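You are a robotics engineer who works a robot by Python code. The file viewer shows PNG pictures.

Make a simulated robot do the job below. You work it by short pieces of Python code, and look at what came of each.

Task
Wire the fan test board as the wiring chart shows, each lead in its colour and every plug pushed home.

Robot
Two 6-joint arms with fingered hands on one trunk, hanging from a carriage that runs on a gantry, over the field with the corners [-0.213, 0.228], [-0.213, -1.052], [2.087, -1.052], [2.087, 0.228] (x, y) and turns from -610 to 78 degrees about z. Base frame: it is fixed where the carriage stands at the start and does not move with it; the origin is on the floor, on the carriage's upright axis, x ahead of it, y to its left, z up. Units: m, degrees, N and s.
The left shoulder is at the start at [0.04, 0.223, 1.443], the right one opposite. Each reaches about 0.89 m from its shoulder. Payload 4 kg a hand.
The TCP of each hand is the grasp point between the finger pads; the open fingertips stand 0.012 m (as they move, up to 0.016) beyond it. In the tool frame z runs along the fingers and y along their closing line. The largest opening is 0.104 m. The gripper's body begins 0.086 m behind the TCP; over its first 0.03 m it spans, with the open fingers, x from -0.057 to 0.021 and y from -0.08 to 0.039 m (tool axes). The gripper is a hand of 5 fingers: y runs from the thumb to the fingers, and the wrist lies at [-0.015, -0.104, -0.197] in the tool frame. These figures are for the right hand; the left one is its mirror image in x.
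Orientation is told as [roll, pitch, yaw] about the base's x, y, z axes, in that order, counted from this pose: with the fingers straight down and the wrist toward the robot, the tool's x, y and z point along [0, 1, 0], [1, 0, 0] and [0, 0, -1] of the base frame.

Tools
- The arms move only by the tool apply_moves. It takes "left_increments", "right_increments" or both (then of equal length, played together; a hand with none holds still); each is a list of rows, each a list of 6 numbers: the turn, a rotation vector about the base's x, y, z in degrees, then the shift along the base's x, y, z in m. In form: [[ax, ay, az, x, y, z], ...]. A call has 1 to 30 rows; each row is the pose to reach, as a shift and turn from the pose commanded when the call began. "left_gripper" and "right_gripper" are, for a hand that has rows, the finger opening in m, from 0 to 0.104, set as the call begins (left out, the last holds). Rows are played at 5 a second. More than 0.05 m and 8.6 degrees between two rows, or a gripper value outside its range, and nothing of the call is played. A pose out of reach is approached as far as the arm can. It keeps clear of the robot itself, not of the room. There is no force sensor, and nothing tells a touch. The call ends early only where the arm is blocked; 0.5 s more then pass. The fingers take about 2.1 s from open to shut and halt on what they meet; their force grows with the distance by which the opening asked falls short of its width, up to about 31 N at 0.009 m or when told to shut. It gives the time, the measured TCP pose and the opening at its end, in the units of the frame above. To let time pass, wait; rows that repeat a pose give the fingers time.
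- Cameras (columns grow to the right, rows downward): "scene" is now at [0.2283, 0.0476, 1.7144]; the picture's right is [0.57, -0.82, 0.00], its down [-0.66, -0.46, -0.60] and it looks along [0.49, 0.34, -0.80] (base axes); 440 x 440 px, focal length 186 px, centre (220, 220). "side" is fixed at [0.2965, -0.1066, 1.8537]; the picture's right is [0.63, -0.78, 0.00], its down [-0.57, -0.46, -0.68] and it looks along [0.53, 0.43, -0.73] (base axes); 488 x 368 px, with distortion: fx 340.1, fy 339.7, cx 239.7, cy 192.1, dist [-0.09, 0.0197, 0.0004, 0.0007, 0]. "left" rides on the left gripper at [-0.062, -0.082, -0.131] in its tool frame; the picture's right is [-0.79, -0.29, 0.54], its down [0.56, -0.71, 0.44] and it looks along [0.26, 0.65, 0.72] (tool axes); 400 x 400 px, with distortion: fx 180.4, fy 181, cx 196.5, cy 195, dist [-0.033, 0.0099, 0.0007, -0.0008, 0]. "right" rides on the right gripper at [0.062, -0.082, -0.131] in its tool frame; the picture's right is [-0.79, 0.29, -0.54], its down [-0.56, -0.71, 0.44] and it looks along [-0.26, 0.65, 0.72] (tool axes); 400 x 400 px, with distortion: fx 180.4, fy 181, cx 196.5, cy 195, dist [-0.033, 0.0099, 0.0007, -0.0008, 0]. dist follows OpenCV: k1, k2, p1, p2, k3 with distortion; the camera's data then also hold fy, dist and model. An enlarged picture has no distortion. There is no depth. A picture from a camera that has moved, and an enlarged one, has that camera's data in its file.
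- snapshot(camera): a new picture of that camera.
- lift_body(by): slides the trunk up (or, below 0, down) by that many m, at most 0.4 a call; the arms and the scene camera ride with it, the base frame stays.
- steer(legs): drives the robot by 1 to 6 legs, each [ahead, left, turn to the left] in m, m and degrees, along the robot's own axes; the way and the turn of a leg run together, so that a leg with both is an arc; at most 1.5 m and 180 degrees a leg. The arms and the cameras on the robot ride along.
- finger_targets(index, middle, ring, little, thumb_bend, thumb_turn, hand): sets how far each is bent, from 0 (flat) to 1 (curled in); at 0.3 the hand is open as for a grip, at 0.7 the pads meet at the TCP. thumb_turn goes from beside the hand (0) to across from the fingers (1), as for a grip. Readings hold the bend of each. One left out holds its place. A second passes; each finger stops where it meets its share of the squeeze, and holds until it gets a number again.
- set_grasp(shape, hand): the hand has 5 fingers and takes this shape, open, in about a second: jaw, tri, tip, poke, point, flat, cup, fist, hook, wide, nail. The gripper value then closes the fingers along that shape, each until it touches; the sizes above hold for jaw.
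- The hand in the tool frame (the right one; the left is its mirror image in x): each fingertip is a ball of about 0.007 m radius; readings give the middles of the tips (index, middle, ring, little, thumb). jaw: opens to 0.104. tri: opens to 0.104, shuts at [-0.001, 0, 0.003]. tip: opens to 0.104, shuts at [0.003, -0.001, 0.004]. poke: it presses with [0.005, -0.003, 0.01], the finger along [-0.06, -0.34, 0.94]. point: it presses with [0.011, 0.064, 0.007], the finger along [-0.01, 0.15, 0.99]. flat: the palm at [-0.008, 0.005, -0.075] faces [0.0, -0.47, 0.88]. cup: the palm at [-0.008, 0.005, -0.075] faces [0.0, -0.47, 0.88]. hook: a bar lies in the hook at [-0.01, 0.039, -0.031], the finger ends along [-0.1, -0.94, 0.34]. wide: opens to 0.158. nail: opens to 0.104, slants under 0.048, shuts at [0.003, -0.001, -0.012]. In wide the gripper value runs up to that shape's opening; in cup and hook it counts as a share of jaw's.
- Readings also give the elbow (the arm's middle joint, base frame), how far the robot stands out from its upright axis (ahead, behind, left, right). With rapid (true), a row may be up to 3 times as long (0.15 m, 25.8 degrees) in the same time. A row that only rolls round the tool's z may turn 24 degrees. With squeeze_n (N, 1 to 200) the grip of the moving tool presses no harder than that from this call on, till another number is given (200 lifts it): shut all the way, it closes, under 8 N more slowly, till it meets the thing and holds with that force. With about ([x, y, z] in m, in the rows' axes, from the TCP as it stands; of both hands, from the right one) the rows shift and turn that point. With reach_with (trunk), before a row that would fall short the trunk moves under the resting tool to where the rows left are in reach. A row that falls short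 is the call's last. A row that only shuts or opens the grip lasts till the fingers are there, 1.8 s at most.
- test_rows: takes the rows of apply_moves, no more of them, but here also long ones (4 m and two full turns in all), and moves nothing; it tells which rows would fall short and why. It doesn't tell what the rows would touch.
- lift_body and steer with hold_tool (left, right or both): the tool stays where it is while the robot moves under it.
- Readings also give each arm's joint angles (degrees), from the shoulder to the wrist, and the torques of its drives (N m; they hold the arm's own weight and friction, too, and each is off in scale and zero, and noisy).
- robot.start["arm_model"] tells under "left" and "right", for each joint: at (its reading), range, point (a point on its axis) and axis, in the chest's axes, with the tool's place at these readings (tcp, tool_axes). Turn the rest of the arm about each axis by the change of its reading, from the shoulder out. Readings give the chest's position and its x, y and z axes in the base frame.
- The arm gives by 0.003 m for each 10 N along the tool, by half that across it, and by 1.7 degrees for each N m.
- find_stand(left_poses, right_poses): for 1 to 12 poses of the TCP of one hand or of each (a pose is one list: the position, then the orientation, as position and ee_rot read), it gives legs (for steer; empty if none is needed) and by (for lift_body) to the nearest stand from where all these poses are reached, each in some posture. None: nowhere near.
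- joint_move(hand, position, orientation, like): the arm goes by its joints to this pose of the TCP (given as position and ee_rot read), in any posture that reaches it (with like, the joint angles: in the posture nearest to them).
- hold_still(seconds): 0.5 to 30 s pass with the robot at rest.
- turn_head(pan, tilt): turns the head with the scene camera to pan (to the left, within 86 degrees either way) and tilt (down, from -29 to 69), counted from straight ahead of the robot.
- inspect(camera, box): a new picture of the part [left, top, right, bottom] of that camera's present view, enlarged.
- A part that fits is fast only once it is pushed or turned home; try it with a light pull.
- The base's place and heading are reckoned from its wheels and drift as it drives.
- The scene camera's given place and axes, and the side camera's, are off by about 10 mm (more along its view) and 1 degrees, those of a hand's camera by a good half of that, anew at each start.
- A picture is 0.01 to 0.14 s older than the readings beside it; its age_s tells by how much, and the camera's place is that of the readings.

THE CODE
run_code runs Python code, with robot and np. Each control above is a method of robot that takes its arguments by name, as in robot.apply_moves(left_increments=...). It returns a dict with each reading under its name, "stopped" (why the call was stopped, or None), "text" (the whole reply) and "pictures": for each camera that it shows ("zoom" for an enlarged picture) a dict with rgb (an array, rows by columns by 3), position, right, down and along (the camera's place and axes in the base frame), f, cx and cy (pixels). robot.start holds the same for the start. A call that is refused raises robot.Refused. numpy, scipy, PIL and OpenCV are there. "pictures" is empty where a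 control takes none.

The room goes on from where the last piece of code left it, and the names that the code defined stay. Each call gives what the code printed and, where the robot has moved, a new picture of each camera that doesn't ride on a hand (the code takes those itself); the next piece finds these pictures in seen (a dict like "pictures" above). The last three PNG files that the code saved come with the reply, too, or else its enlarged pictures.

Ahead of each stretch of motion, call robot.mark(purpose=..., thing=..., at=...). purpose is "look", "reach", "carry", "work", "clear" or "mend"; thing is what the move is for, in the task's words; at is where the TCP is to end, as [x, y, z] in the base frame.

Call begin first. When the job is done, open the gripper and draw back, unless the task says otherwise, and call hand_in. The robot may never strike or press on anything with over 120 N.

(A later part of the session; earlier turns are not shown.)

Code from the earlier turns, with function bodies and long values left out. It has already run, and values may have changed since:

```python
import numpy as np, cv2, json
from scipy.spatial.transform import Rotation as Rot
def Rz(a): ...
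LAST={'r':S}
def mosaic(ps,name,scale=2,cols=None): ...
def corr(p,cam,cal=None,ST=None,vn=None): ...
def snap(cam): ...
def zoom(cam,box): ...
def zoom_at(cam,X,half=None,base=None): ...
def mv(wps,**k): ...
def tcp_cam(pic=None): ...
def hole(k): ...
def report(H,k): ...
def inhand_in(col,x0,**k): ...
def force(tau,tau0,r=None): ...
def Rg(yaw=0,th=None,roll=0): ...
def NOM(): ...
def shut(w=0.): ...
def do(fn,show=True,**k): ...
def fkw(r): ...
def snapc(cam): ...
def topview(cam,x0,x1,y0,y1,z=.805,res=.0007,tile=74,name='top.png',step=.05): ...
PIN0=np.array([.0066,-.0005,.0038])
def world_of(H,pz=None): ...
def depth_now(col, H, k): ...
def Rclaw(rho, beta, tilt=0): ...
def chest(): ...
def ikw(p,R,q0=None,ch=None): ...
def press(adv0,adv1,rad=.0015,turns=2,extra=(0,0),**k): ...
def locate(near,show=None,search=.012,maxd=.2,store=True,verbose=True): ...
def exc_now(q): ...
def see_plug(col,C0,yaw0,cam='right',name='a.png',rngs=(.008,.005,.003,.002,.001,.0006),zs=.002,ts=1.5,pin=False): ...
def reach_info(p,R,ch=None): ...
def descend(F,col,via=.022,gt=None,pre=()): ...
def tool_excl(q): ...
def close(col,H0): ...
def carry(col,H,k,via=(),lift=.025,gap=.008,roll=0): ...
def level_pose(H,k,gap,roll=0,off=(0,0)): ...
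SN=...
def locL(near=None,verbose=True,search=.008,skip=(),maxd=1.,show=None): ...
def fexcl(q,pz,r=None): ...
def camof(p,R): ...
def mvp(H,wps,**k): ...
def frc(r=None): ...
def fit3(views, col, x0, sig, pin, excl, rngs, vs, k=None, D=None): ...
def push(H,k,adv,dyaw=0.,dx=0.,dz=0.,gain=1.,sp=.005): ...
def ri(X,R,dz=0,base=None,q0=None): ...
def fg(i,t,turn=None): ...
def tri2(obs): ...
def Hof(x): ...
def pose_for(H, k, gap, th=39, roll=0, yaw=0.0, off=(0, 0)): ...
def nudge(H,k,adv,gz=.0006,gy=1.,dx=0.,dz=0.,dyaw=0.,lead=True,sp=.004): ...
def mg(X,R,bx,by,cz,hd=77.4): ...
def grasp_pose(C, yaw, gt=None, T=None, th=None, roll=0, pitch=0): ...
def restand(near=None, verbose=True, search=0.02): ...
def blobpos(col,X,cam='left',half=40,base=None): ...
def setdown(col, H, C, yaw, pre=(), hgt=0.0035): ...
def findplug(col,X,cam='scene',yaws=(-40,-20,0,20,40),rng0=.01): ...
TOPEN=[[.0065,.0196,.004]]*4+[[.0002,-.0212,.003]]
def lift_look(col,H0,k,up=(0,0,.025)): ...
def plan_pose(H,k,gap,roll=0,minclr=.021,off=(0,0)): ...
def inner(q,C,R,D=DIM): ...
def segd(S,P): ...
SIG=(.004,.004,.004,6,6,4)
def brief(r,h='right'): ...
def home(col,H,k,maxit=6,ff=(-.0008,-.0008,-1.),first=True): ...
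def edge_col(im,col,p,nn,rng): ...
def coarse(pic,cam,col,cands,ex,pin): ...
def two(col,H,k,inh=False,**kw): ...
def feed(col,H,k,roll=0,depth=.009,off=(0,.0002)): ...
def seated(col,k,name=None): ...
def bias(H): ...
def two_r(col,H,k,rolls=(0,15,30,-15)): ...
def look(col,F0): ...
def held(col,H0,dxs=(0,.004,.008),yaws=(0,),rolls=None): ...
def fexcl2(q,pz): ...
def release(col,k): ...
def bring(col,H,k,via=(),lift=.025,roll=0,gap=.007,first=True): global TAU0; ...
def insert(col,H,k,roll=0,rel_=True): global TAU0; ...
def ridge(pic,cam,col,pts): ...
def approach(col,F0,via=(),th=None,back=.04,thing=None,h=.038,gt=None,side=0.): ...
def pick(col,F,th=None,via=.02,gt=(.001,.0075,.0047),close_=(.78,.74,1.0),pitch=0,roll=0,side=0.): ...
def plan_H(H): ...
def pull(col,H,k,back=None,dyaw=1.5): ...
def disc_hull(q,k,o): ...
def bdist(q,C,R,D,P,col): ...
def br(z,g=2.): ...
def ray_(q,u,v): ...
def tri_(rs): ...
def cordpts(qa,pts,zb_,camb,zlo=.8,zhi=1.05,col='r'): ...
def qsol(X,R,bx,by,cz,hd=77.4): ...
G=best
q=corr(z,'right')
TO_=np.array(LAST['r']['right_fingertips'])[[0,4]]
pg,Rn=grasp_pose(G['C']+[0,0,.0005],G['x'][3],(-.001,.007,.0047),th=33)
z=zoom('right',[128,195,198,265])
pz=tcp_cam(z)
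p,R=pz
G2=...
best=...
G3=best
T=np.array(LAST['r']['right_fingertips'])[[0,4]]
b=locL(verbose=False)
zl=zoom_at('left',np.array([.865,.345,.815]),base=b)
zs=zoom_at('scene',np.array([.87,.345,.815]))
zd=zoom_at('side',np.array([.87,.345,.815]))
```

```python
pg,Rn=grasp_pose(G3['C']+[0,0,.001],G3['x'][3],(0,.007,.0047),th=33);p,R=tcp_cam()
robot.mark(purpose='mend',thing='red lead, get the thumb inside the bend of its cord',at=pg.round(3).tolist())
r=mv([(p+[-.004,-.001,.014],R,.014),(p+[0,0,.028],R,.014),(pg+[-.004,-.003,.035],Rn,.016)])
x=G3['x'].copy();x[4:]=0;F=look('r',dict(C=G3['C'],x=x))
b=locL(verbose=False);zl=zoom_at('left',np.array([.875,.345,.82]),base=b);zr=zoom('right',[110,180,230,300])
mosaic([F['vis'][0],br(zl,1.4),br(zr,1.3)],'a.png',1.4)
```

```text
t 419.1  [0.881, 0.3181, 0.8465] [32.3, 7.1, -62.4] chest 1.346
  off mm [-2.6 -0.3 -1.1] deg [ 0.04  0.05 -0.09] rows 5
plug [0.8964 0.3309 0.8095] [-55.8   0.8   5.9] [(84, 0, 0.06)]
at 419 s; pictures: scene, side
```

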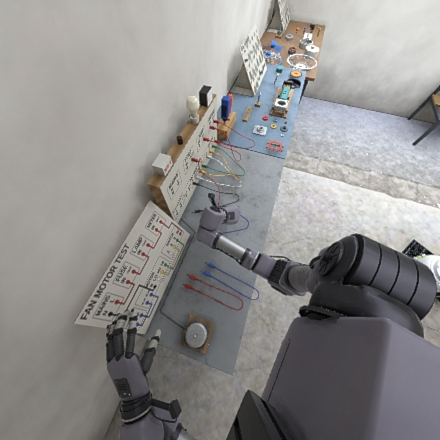

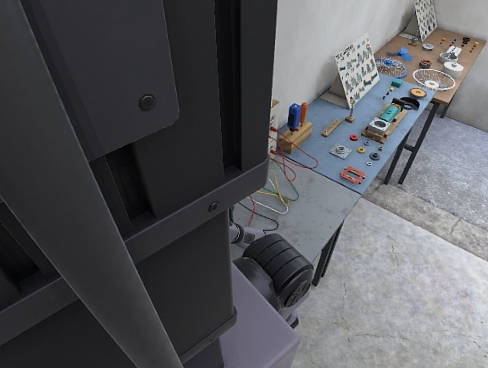

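```python
z=zoom_at('right',F['C']);pz=tcp_cam(z);p,R=pz;best=None
for ro in(0,15,30):
    G4=fit3([(z,'right')],'r',np.r_[F['C'][:2],.8065,-54,0,ro],(.006,.006,.001,10,4,15),True,lambda q:fexcl(q,pz),(.004,.003,.002,.001,.0006),[.00002]);print(G4['x'].round(4),G4['rr'],G4['score'])
    if best is None or G4['score']>best['score']: best=G4
G4=best
mosaic([G4['vis'][0],br(zl,1.4),br(zr,1.3)],'a.png',1.3)
```

```text
[  0.8974   0.3305   0.8066 -55.9044   0.7049  20.0391] [(87, 43, 0.05)] 75.78572165132967
[  0.8974   0.3305   0.8065 -55.9      0.7014  20.5311] [(88, 43, 0.05)] 77.2449949913183
[  0.8974   0.3305   0.8065 -55.8491   0.8375  21.0989] [(88, 43, 0.05)] 76.86069133748063
at 419 s; pictures: a.png
```

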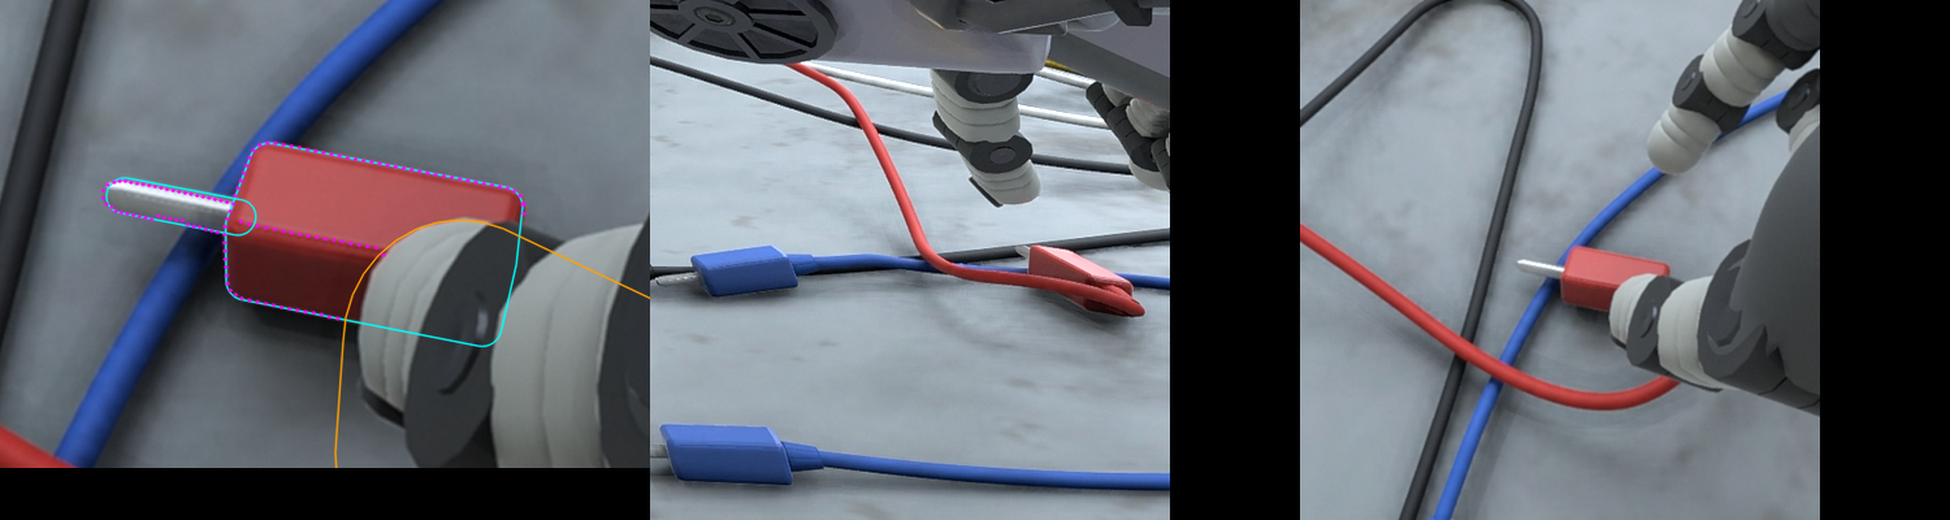

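```python
qr=corr(zr,'right');pts=[((u-1300)/1.3,v/1.3) for u,v in[(1672,382),(1645,396),(1610,402),(1570,398),(1530,385),(1490,366),(1440,333)]]
cordpts(qr,[(round(a),round(b)) for a,b in pts],zl,'left',zhi=.87)
Rp=Rz(-55.9);C=G4['C']
pg,Rn=grasp_pose(C,-55.9,(0,.007,.0047),th=33);TO_=np.array(LAST['r']['right_fingertips'])[[0,4]];print(pg.round(4),(pg+TO_@Rn.T).round(4),'now',(p+TO_@R.T).round(4))
qb_=corr(zr,'right')
for u,v in[(1575,248),(1610,205),(1655,172)]:
    o,d=ray_(qb_,(u-1300)/1.3,v/1.3);print('blue',(o+d*(.8025-o[2])/d[2]).round(4))
mosaic([snap('right')],'a.png',1)
```

```text
(286, 294) [[0.867, 0.34, 0.817]]
(265, 305) [[0.869, 0.346, 0.816]]
(238, 309) [[0.875, 0.353, 0.814]]
(208, 306) [[0.883, 0.359, 0.812]]
(177, 296) [[0.892, 0.363, 0.809]]
(146, 282) [[0.898, 0.368, 0.823]]
(108, 256) [[0.913, 0.372, 0.823]]
[0.888  0.3242 0.8133] [[0.9032 0.3091 0.8112]
 [0.8803 0.3442 0.8137]] now [[0.8997 0.3062 0.8466]
 [0.8743 0.3394 0.8491]]
blue [0.9142 0.3309 0.8025]
blue [0.9169 0.315  0.8025]
blue [0.9153 0.2982 0.8025]
at 419 s; pictures: a.png
```

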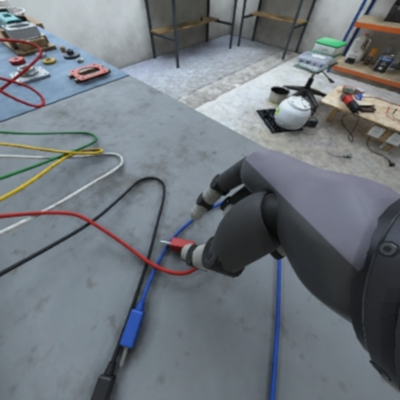

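```python
pg,Rn=grasp_pose(C+[0,0,-.0005],-55.9,(-.003,.006,.0047),th=33)
robot.mark(purpose='reach',thing='red lead, second plug',at=pg.round(3).tolist())
r=mv([(pg+Rp@[.002,.001,.018],Rn,.012),(pg,Rn,.009)])
z=zoom('right',[140,199,207,266]);pz=tcp_cam(z);p,R=pz;best=None
for ro in(0,20):
    G5=fit3([(z,'right')],'r',np.r_[G4['x'][:5],ro],(.004,.004,.001,8,3,15),True,lambda q:fexcl(q,pz)[:1],(.004,.003,.002,.001,.0006),[.00002])
    if best is None or G5['score']>best['score']: best=G5
G5=best;H0=dict(x=np.r_[NOM().T@(R.T@(G5['C']-p)-PIN0),Rot.from_matrix(NOM().T@R.T@G5['R']).as_euler('ZXY',degrees=True)]);print('open',(H0['x'][:3]*1000).round(1),H0['x'][3:].round(1),G5['rr'],G5['x'].round(4))
b=locL(verbose=False);zl=zoom_at('left',np.array([.885,.345,.815]),base=b)
mosaic([G5['vis'][0],br(zoom('right',[110,170,230,290]),1.3),br(zl,1.3)],'a.png',1.3)
```

```text
t 420.6  [0.8888, 0.3209, 0.8118] [32.1, 7.2, -66.4] chest 1.346
  off mm [-1.6 -1.4 -1. ] deg [0.06 0.27 0.37] rows 6
open [-3.4  2.3 -7. ] [-0.2  3.8 21.3] [(104, 43, 0.03)] [  0.8961   0.3296   0.8056 -55.7603   0.6806  21.4914]
at 421 s; pictures: scene, side, a.png
```

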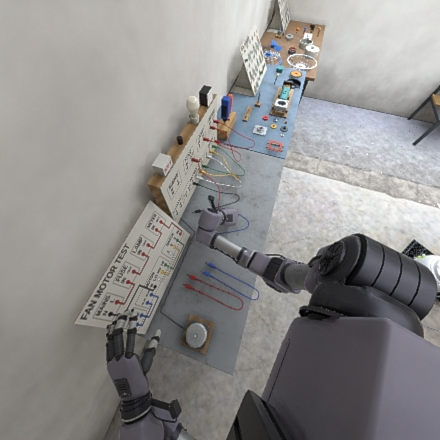

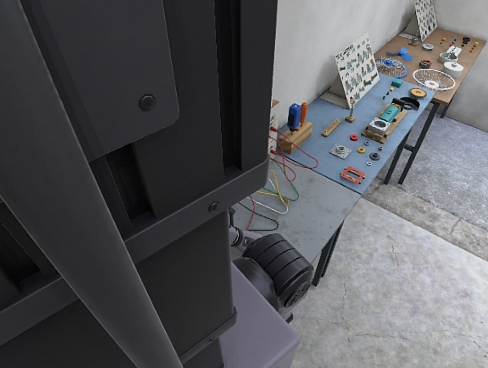

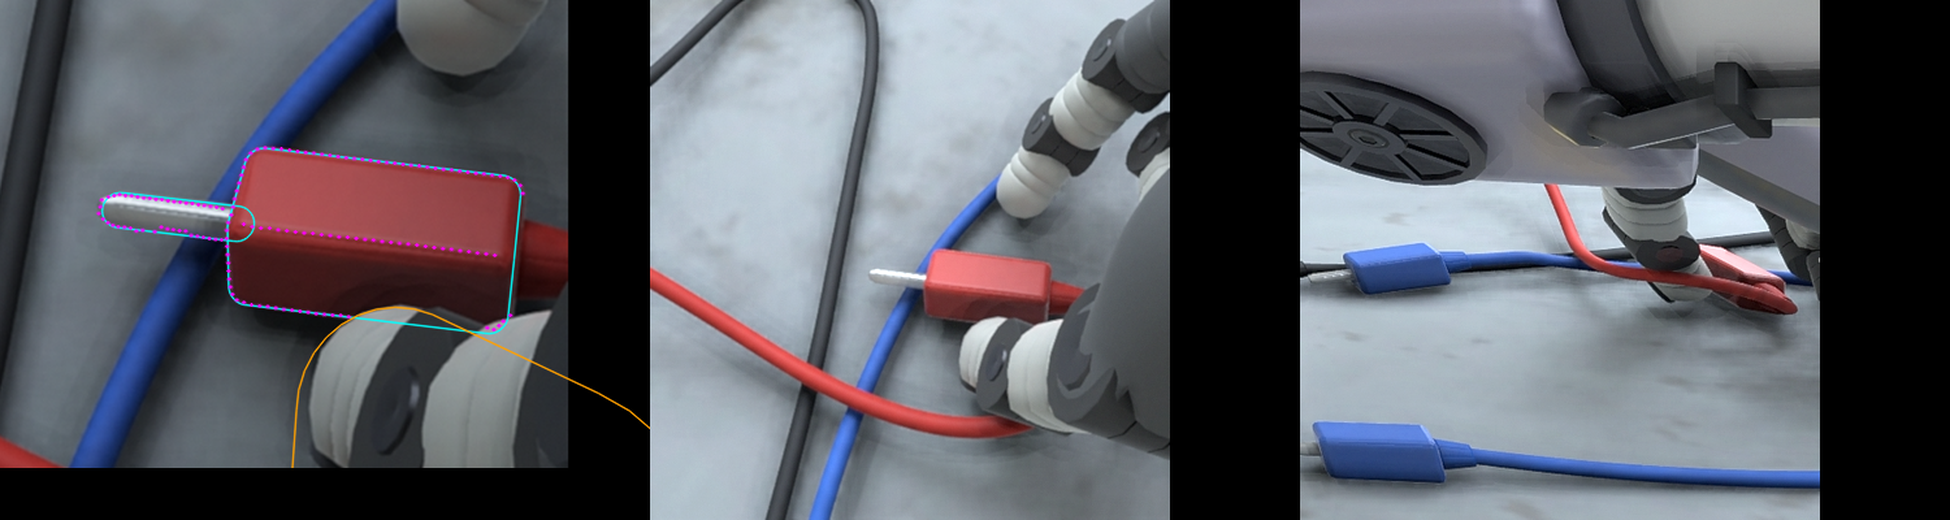

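```python
r=fg(.78,.74,1.0);Hd=held('r',H0,dxs=(.005,.009,.013),yaws=(4,10))
b=locL(verbose=False);zl=zoom_at('left',np.array([.885,.345,.815]),base=b)
mosaic([Hd['vis'][0],br(zoom('right',[110,170,230,290]),1.3),br(zl,1.3)],'a.png',1.3)
```

```text
t 421.9 [0.66, 1.0, 1.0, 1.0, 0.7, 1.0] [0.007, 0.0138, 0.0025] [-0.0005, -0.0046, 0.0018]
held [ 6.6  0.3 -9.2] [10.8 -0.3  4.7] [(61, 44, 0.06)]
at 422 s; pictures: scene, side, a.png
```

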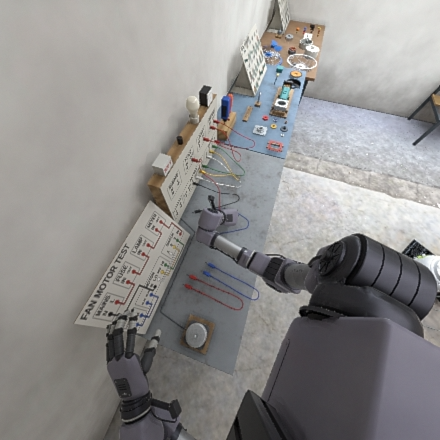

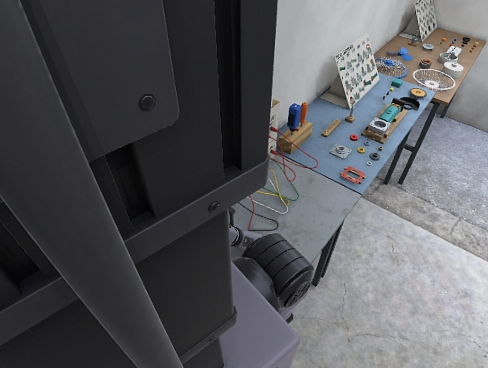

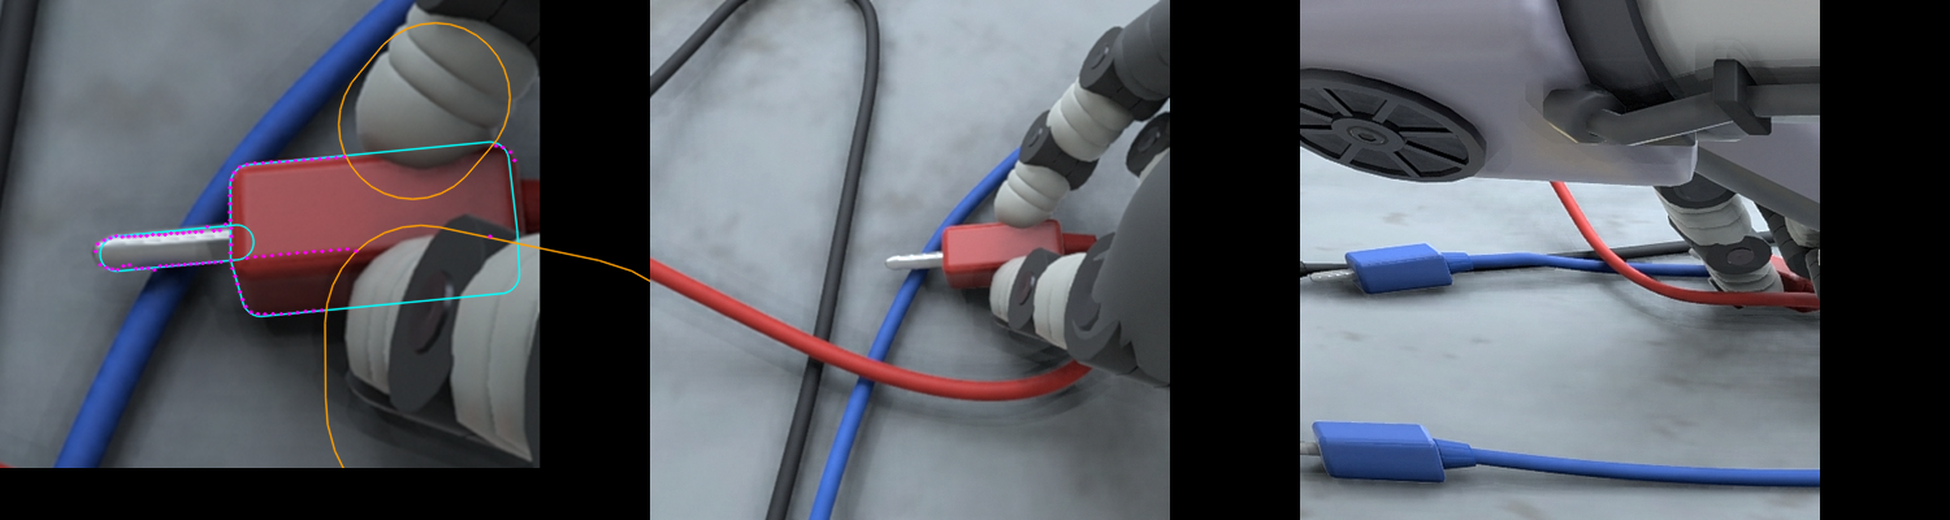

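```python
Hd1=bring('r',plan_H(Hd),'LI',via=[([.94,.325,.89],Rg(-35,35)),([1.04,.385,.985],)])
mosaic(Hd1['vis']+[snap('right')],'a.png',1.3)
```

```text
th 39.75 clr 25 [ 39.   8. -21.]
t 425.0  [1.0719, 0.4819, 1.0051] [38.8, 8.1, -21.4] chest 1.346
  off mm [ 0.7 -1.5 -0.6] deg [-0.26 -0.08 -0.61] rows 14
held [ 6.1  0.4 -7.5] [ 8.6  2.3 -1.2] [(59, 45, 0.03)]
 inhand [ 5.5  0.1 -6.3] [ 7.8  0.8 -1.9] | tip [ 0.3 -6.8  3.3] GAP 20.2 ang [-3.5  4.4] sd [0.3 0.5] [(59, 44, 0.03), (44, 26, 0.16)] cam 51 ns 1 F [0. 0. 0.]
 inhand [ 5.5  0.1 -6.4] [ 7.9  1.1 -1.7] | tip [ 0.3 -6.8  3.4] GAP 20.2 ang [-3.4  4.7] sd [0.3 0.5] [(59, 44, 0.02), (43, 25, 0.21)] cam 51 ns 1 F [0. 0. 0.]
at 425 s; pictures: scene, side, a.png
```

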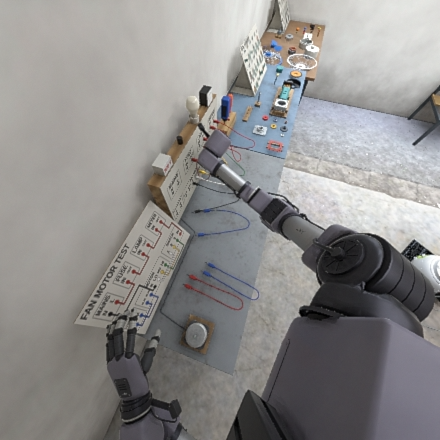

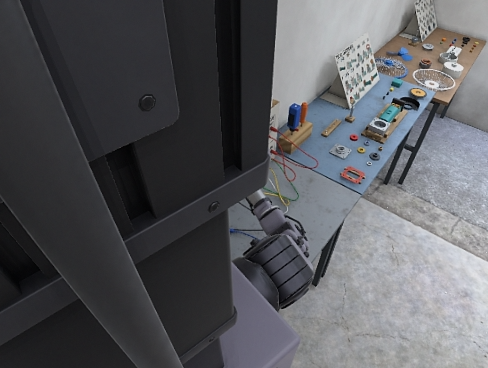

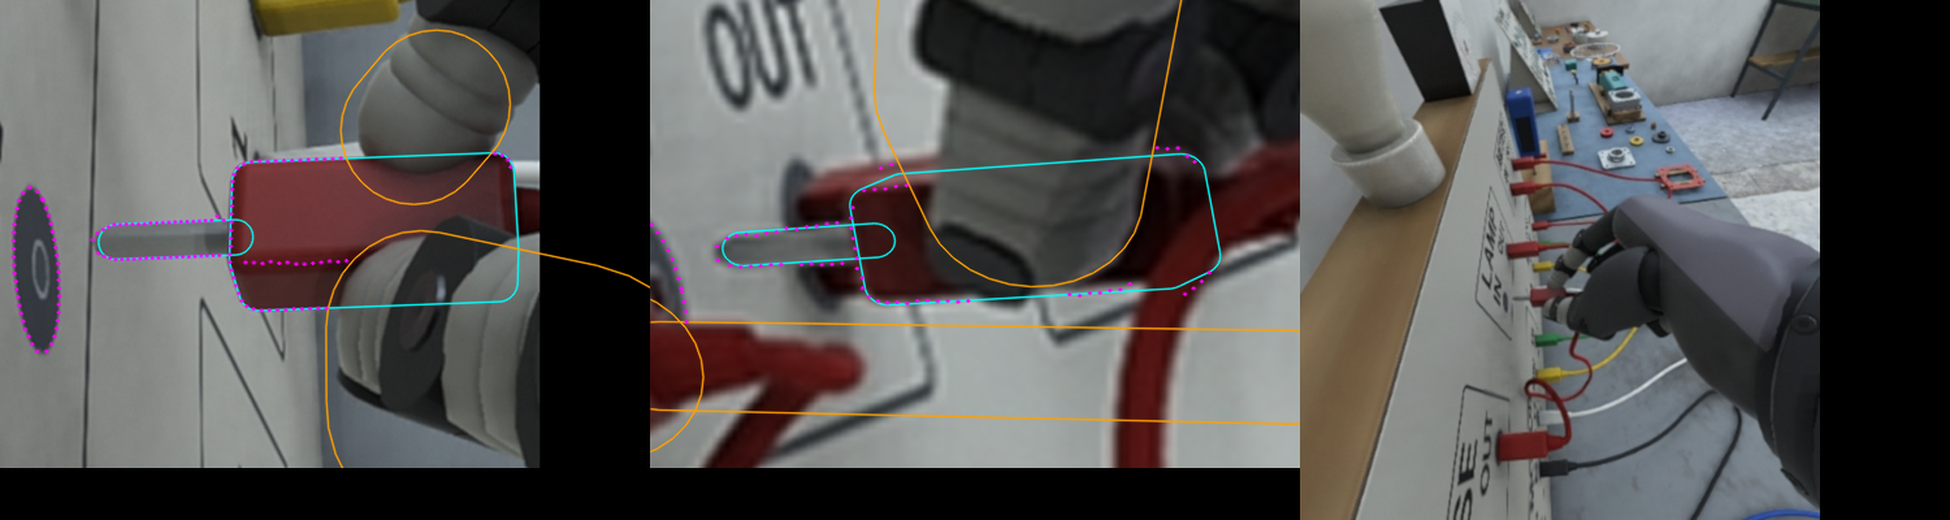

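```python
p1,R1,th,clr=plan_pose(Hd1,'LI',.003,0,minclr=.017);print(th,clr)
robot.mark(purpose='carry',thing='red lead, plug to %s'%SN['LI'],at=p1.round(3).tolist())
r=mvp(Hd1,[(p1,R1,.008)]);TAU0=r['right_joint torques'];Hd2=two('r',Hd1,'LI')
mosaic(Hd2['vis']+[snap('right')],'a.png',1.3)
```

```text
35.5 0.01726581763267901
t 426.0  [1.0734, 0.4857, 1.0042] [34.7, 7.3, -18.5] chest 1.346
  off mm [ 0.6 -1.8 -0.6] deg [-0.16 -0.16 -0.08] rows 3
 inhand [ 5.4  0.1 -6.2] [ 7.5  0.5 -1. ] | tip [ 0.2 -2.4 -0.9] GAP 15.9 ang [-0.4  0.1] sd [0.3 0.5] [(60, 45, 0.03), (36, 23, 0.15)] cam 40 ns 1 F [0. 0. 0.]
at 426 s; pictures: scene, side, a.png
```

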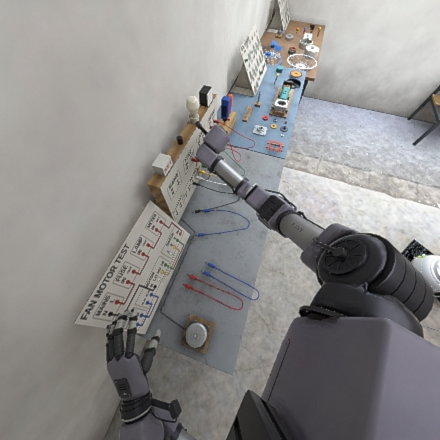

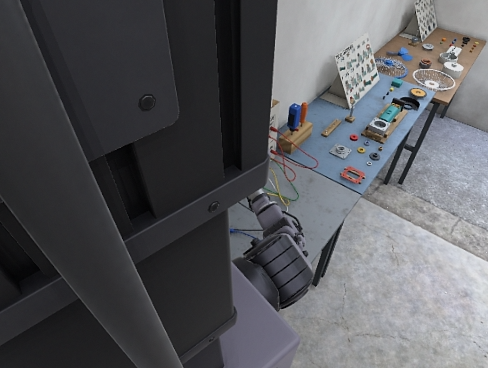

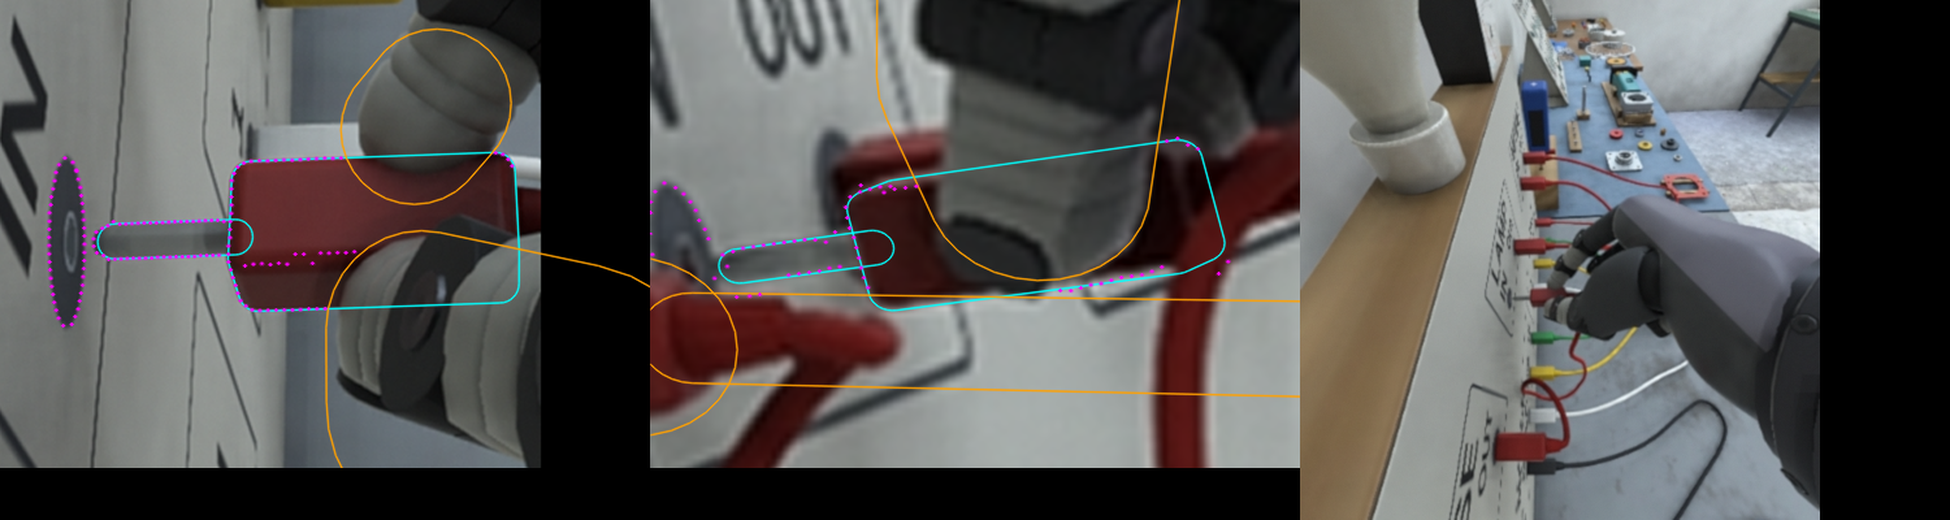

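```python
D0=plan_pose.__defaults__;plan_pose.__defaults__=(0,.016,(0,0))
try: Hx,ok=insert('r',Hd2,'LI',rel_=False);print(ok)
finally: plan_pose.__defaults__=D0
```

```text
t 427.3  [1.0739, 0.4947, 1.0043] [34.6, 7.4, -18.0] chest 1.346
  off mm [ 1.  -4.8 -0.8] deg [-0.22 -0.04  0.05] rows 5
 inhand [ 5.2 -0.6 -5.4] [ 7.4  0.6 -2.8] | tip [ 0.1  6.9 -0.1] GAP 6.6 ang [-0.2  0. ] sd [0.5 0.5] [(57, 0, 0.04), (35, 0, 0.12)] cam 30 ns 1 F [-0.5  3.4  0. ]
t 428.7  [1.0733, 0.5031, 1.0034] [34.1, 7.3, -19.3] chest 1.346
  off mm [ 1.2 -7.1  0.2] deg [-0.61 -0.04 -0.33] rows 5
 inhand [ 6.  -1.3 -6.8] [ 9.7  2.5 -2.1] | tip [-0.2 12.2  0.4] GAP 1.3 ang [1.1 1.5] sd [0.5 0.7] [(57, 0, 0.04), (25, 0, 0.26)] cam 22 ns 0 F [ 1.1 11.6 -2.1]
t 429.7  [1.0742, 0.5029, 1.0049] [34.2, 7.3, -20.4] chest 1.346
  off mm [ 2.2 -4.3 -1.2] deg [-0.13  0.01 -0.36] rows 3
 inhand [ 6.5 -1.8 -7.5] [12.9  6.4 -3.1] | tip [-0.7 12.6  1.1] GAP 0.9 ang [3.1 5.3] sd [0.5 0.7] [(56, 0, 0.03), (17, 0, 0.37)] cam 19 ns 0 F [-3.   9.9  1.9]
t 430.7  [1.0712, 0.5054, 1.0046] [34.2, 6.9, -22.6] chest 1.346
  off mm [ 0.3 -2.9 -3.4] deg [-0.21 -0.44  0.24] rows 4
 inhand [ 7.7 -2.7 -7.8] [13.7  4.4 -2.3] | tip [-0.4 12.9  0.7] GAP 0.6 ang [1.8 3.3] sd [0.5 0.7] [(49, 0, 0.03), (20, 0, 0.39)] cam 14 ns 0 F [-2.9 14.   2.8]
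t 431.7  [1.0711, 0.5026, 1.0067] [34.7, 7.4, -21.2] chest 1.345
  off mm [-1.1  8.8  0.5] deg [ 0.52  0.11 -0.22] rows 4
 inhand [ 7.8 -1.  -7.8] [ 8.9 -1.9 -1.2] | tip [ 0.4 13.3 -0.5] GAP 0.1 ang [-1.5 -2.5] sd [0.5 0.6] [(54, 0, 0.04), (31, 0, 0.22)] cam 19 ns 0 F [-6.5 -3.3  6.2]
True
at 432 s; pictures: scene, side, a.png
```

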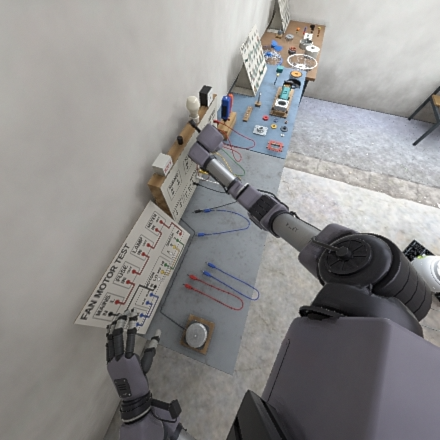

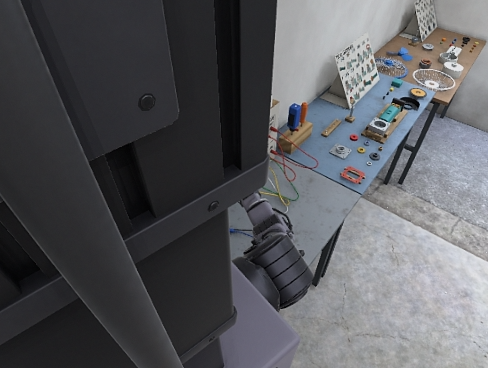

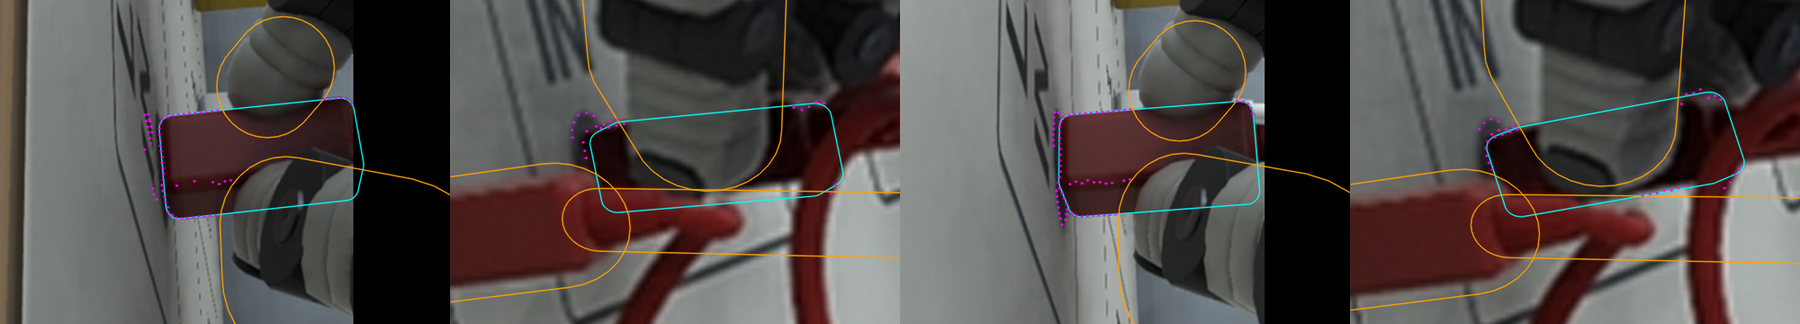

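```python
release('r','LI');print(frc())
Hs=two('r',Hx,'LI',inh=True,sig=SIG)
tv=topview('scene',.56,1.10,.08,.56,res=.0005,name='b.png',step=.02)
mosaic(Hs['vis']+[snap('right')],'a.png',1.3)
```

```text
t 433.0 [0.6, 1.0, 1.0, 1.0, 0.6, 1.0] [0.0068, 0.0215, 0.0036] [-0.0008, -0.0208, 0.003]
[ 0.5  1.7 -0.3]
 inhand [  7.8   0.6 -10.3] [ 9.4 -0.  -1.6] | tip [ 0.2 12.1 -0.1] GAP 1.4 ang [-0.9 -0.6] sd [0.3 0.6] [(109, 0, 0.03), (36, 0, 0.11)] cam 23 ns 0 F [ 0.5  1.7 -0.3]
at 433 s; pictures: scene, side, b.png, a.png
```

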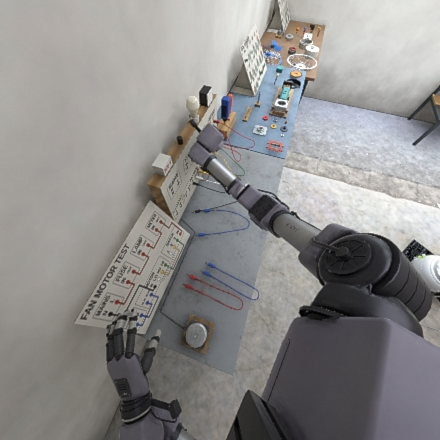

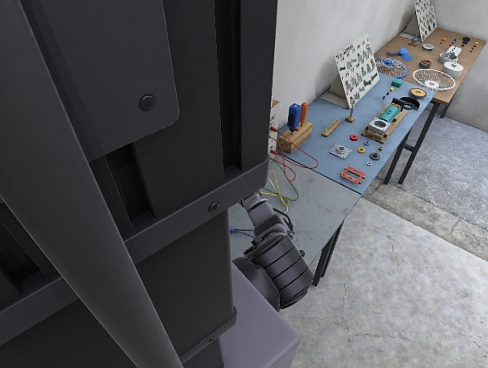

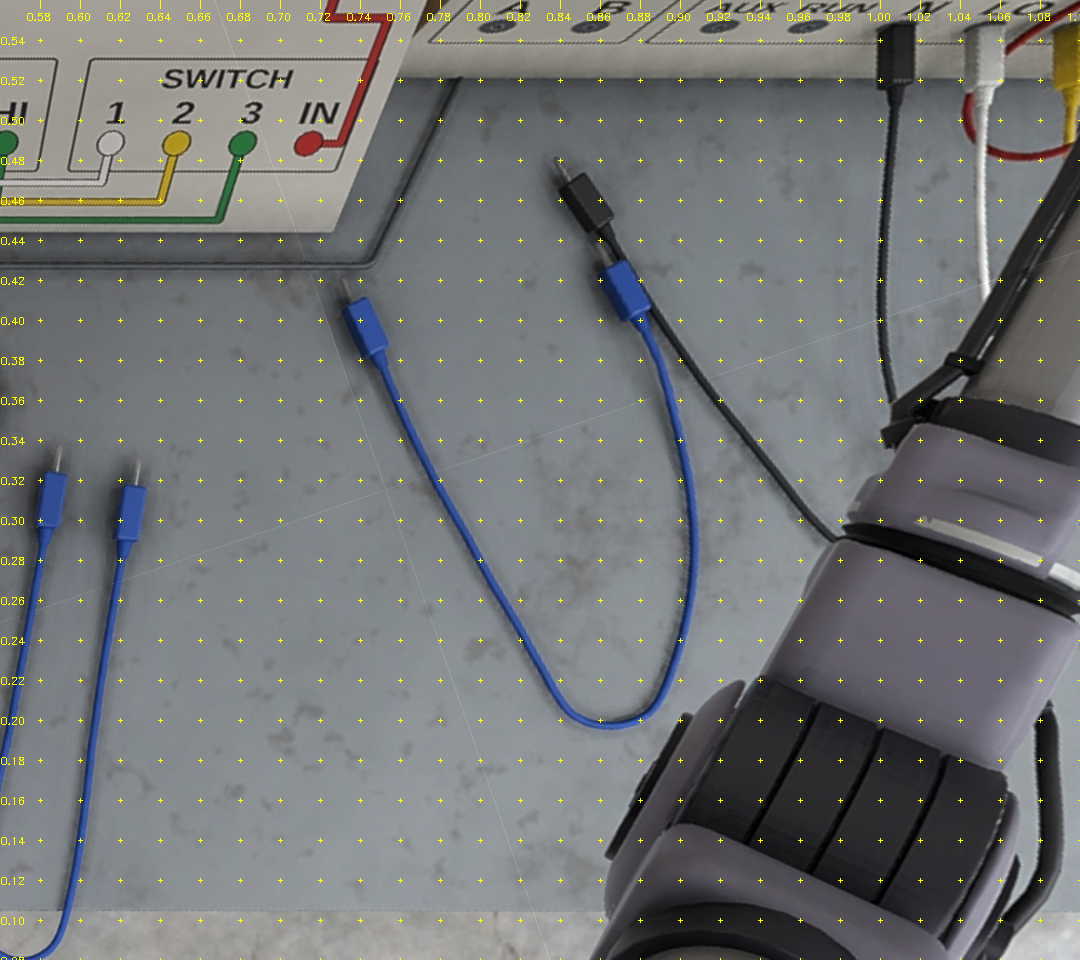

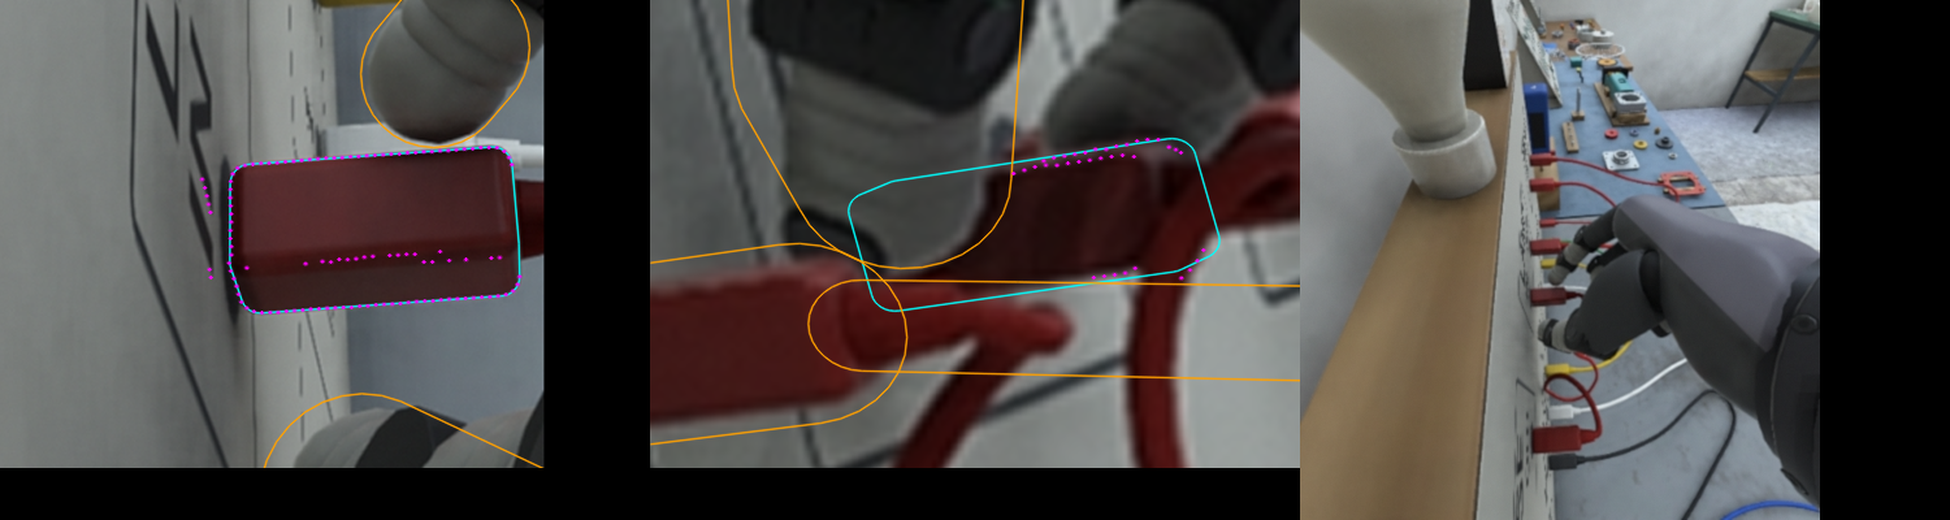

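```python
Fk=findplug('k',[.853,.459],'left',yaws=(20,35,50));Fb4=findplug('b',[.874,.415],'scene',yaws=(20,35));Fb3=findplug('b',[.742,.397],'scene',yaws=(10,25,40))
for X_ in([.73,.28,.812],[.73,.30,.812],[.74,.33,.812],[.71,.30,.812]):
    print(X_,[(y,[mg(np.array(X_)+[0,0,h],Rg(y,33),.33,.046,1.346,77.2) for h in(0,.06)]) for y in(45,60,75,90)])
mosaic([Fk['vis'][0],Fb4['vis'][0],Fb3['vis'][0]],'a.png',1.3)
```

```text
found [0.8504 0.4593 0.8062] [36.7  0.7  1.2] [(131, 0, 0.07)]
found [0.8711 0.4142 0.8065] [28.8  0.  -0.1] [(77, 0, 0.02)]
found [0.7419 0.3958 0.8065] [24.5 -0.  -0.6] [(82, 0, 0.01)]
[0.73, 0.28, 0.812] [(45, [29, 19]), (60, [28, 20]), (75, [30, 21]), (90, [34, 24])]
[0.73, 0.3, 0.812] [(45, [31, 19]), (60, [31, 20]), (75, [32, 22]), (90, [36, 25])]
[0.74, 0.33, 0.812] [(45, [33, 22]), (60, [34, 23]), (75, [36, 26]), (90, [40, 30])]
[0.71, 0.3, 0.812] [(45, [29, 18]), (60, [29, 19]), (75, [30, 20]), (90, [33, 23])]
at 433 s; pictures: a.png
```

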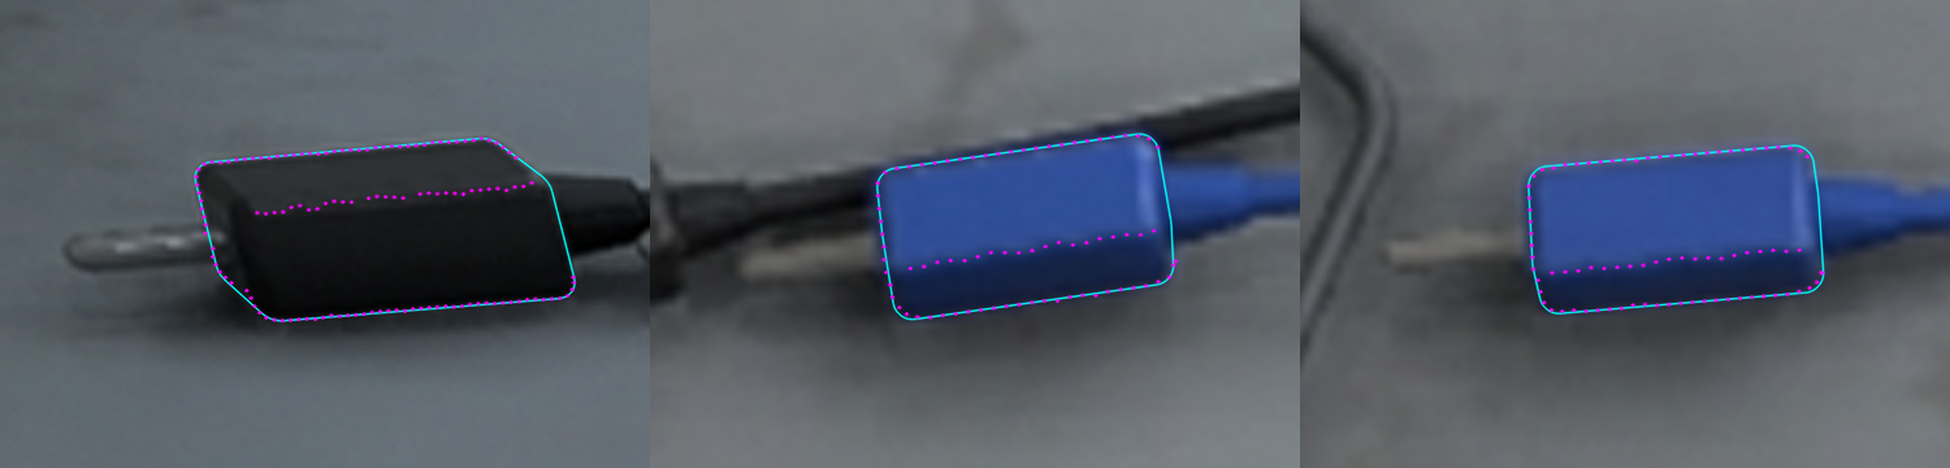

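```python
pg,Rn=grasp_pose(Fk['C'],Fk['x'][3],T=TOPEN,th=33);pa=pg-Rn[:,2]*.038;p,R=tcp_cam()
robot.mark(purpose='reach',thing='black lead, loose plug, to lay it clear of the blue sockets',at=pg.round(3).tolist())
r=mv([(p-R[:,2]*.04+[.003,0,.004],R,.02),(np.array([.99,.41,1.02]),Rg(5,35),.04),(np.array([.895,.405,.91]),Rn,.04),(pa,Rn,.025)])
x=Fk['x'].copy();x[4:]=0;F=look('k',dict(C=Fk['C'],x=x))
S=seated('r','LI');S2=seated('r','FO')
mosaic([F['vis'][0],br(zoom('right',[110,170,230,290]),1.3),S['vis'][0],S2['vis'][0]],'a.png',1.6,2)
```

```text
t 436.5  [0.8681, 0.4336, 0.8447] [32.3, 6.8, 25.9] chest 1.345
  off mm [-0.3  0.5  0.3] deg [ 0.08 -0.22  0.07] rows 15
plug [0.8526 0.4608 0.8047] [34.4 -0.1 -1.5] [(102, 0, 0.03)]
LI seated gap 0.15 [ 0.1 -2.7  1.4] [(77, 0, 0.16)]
FO seated gap 0.27 [-0.  -0.3 -0.3] [(108, 0, 0.01)]
at 436 s; pictures: scene, side, a.png
```

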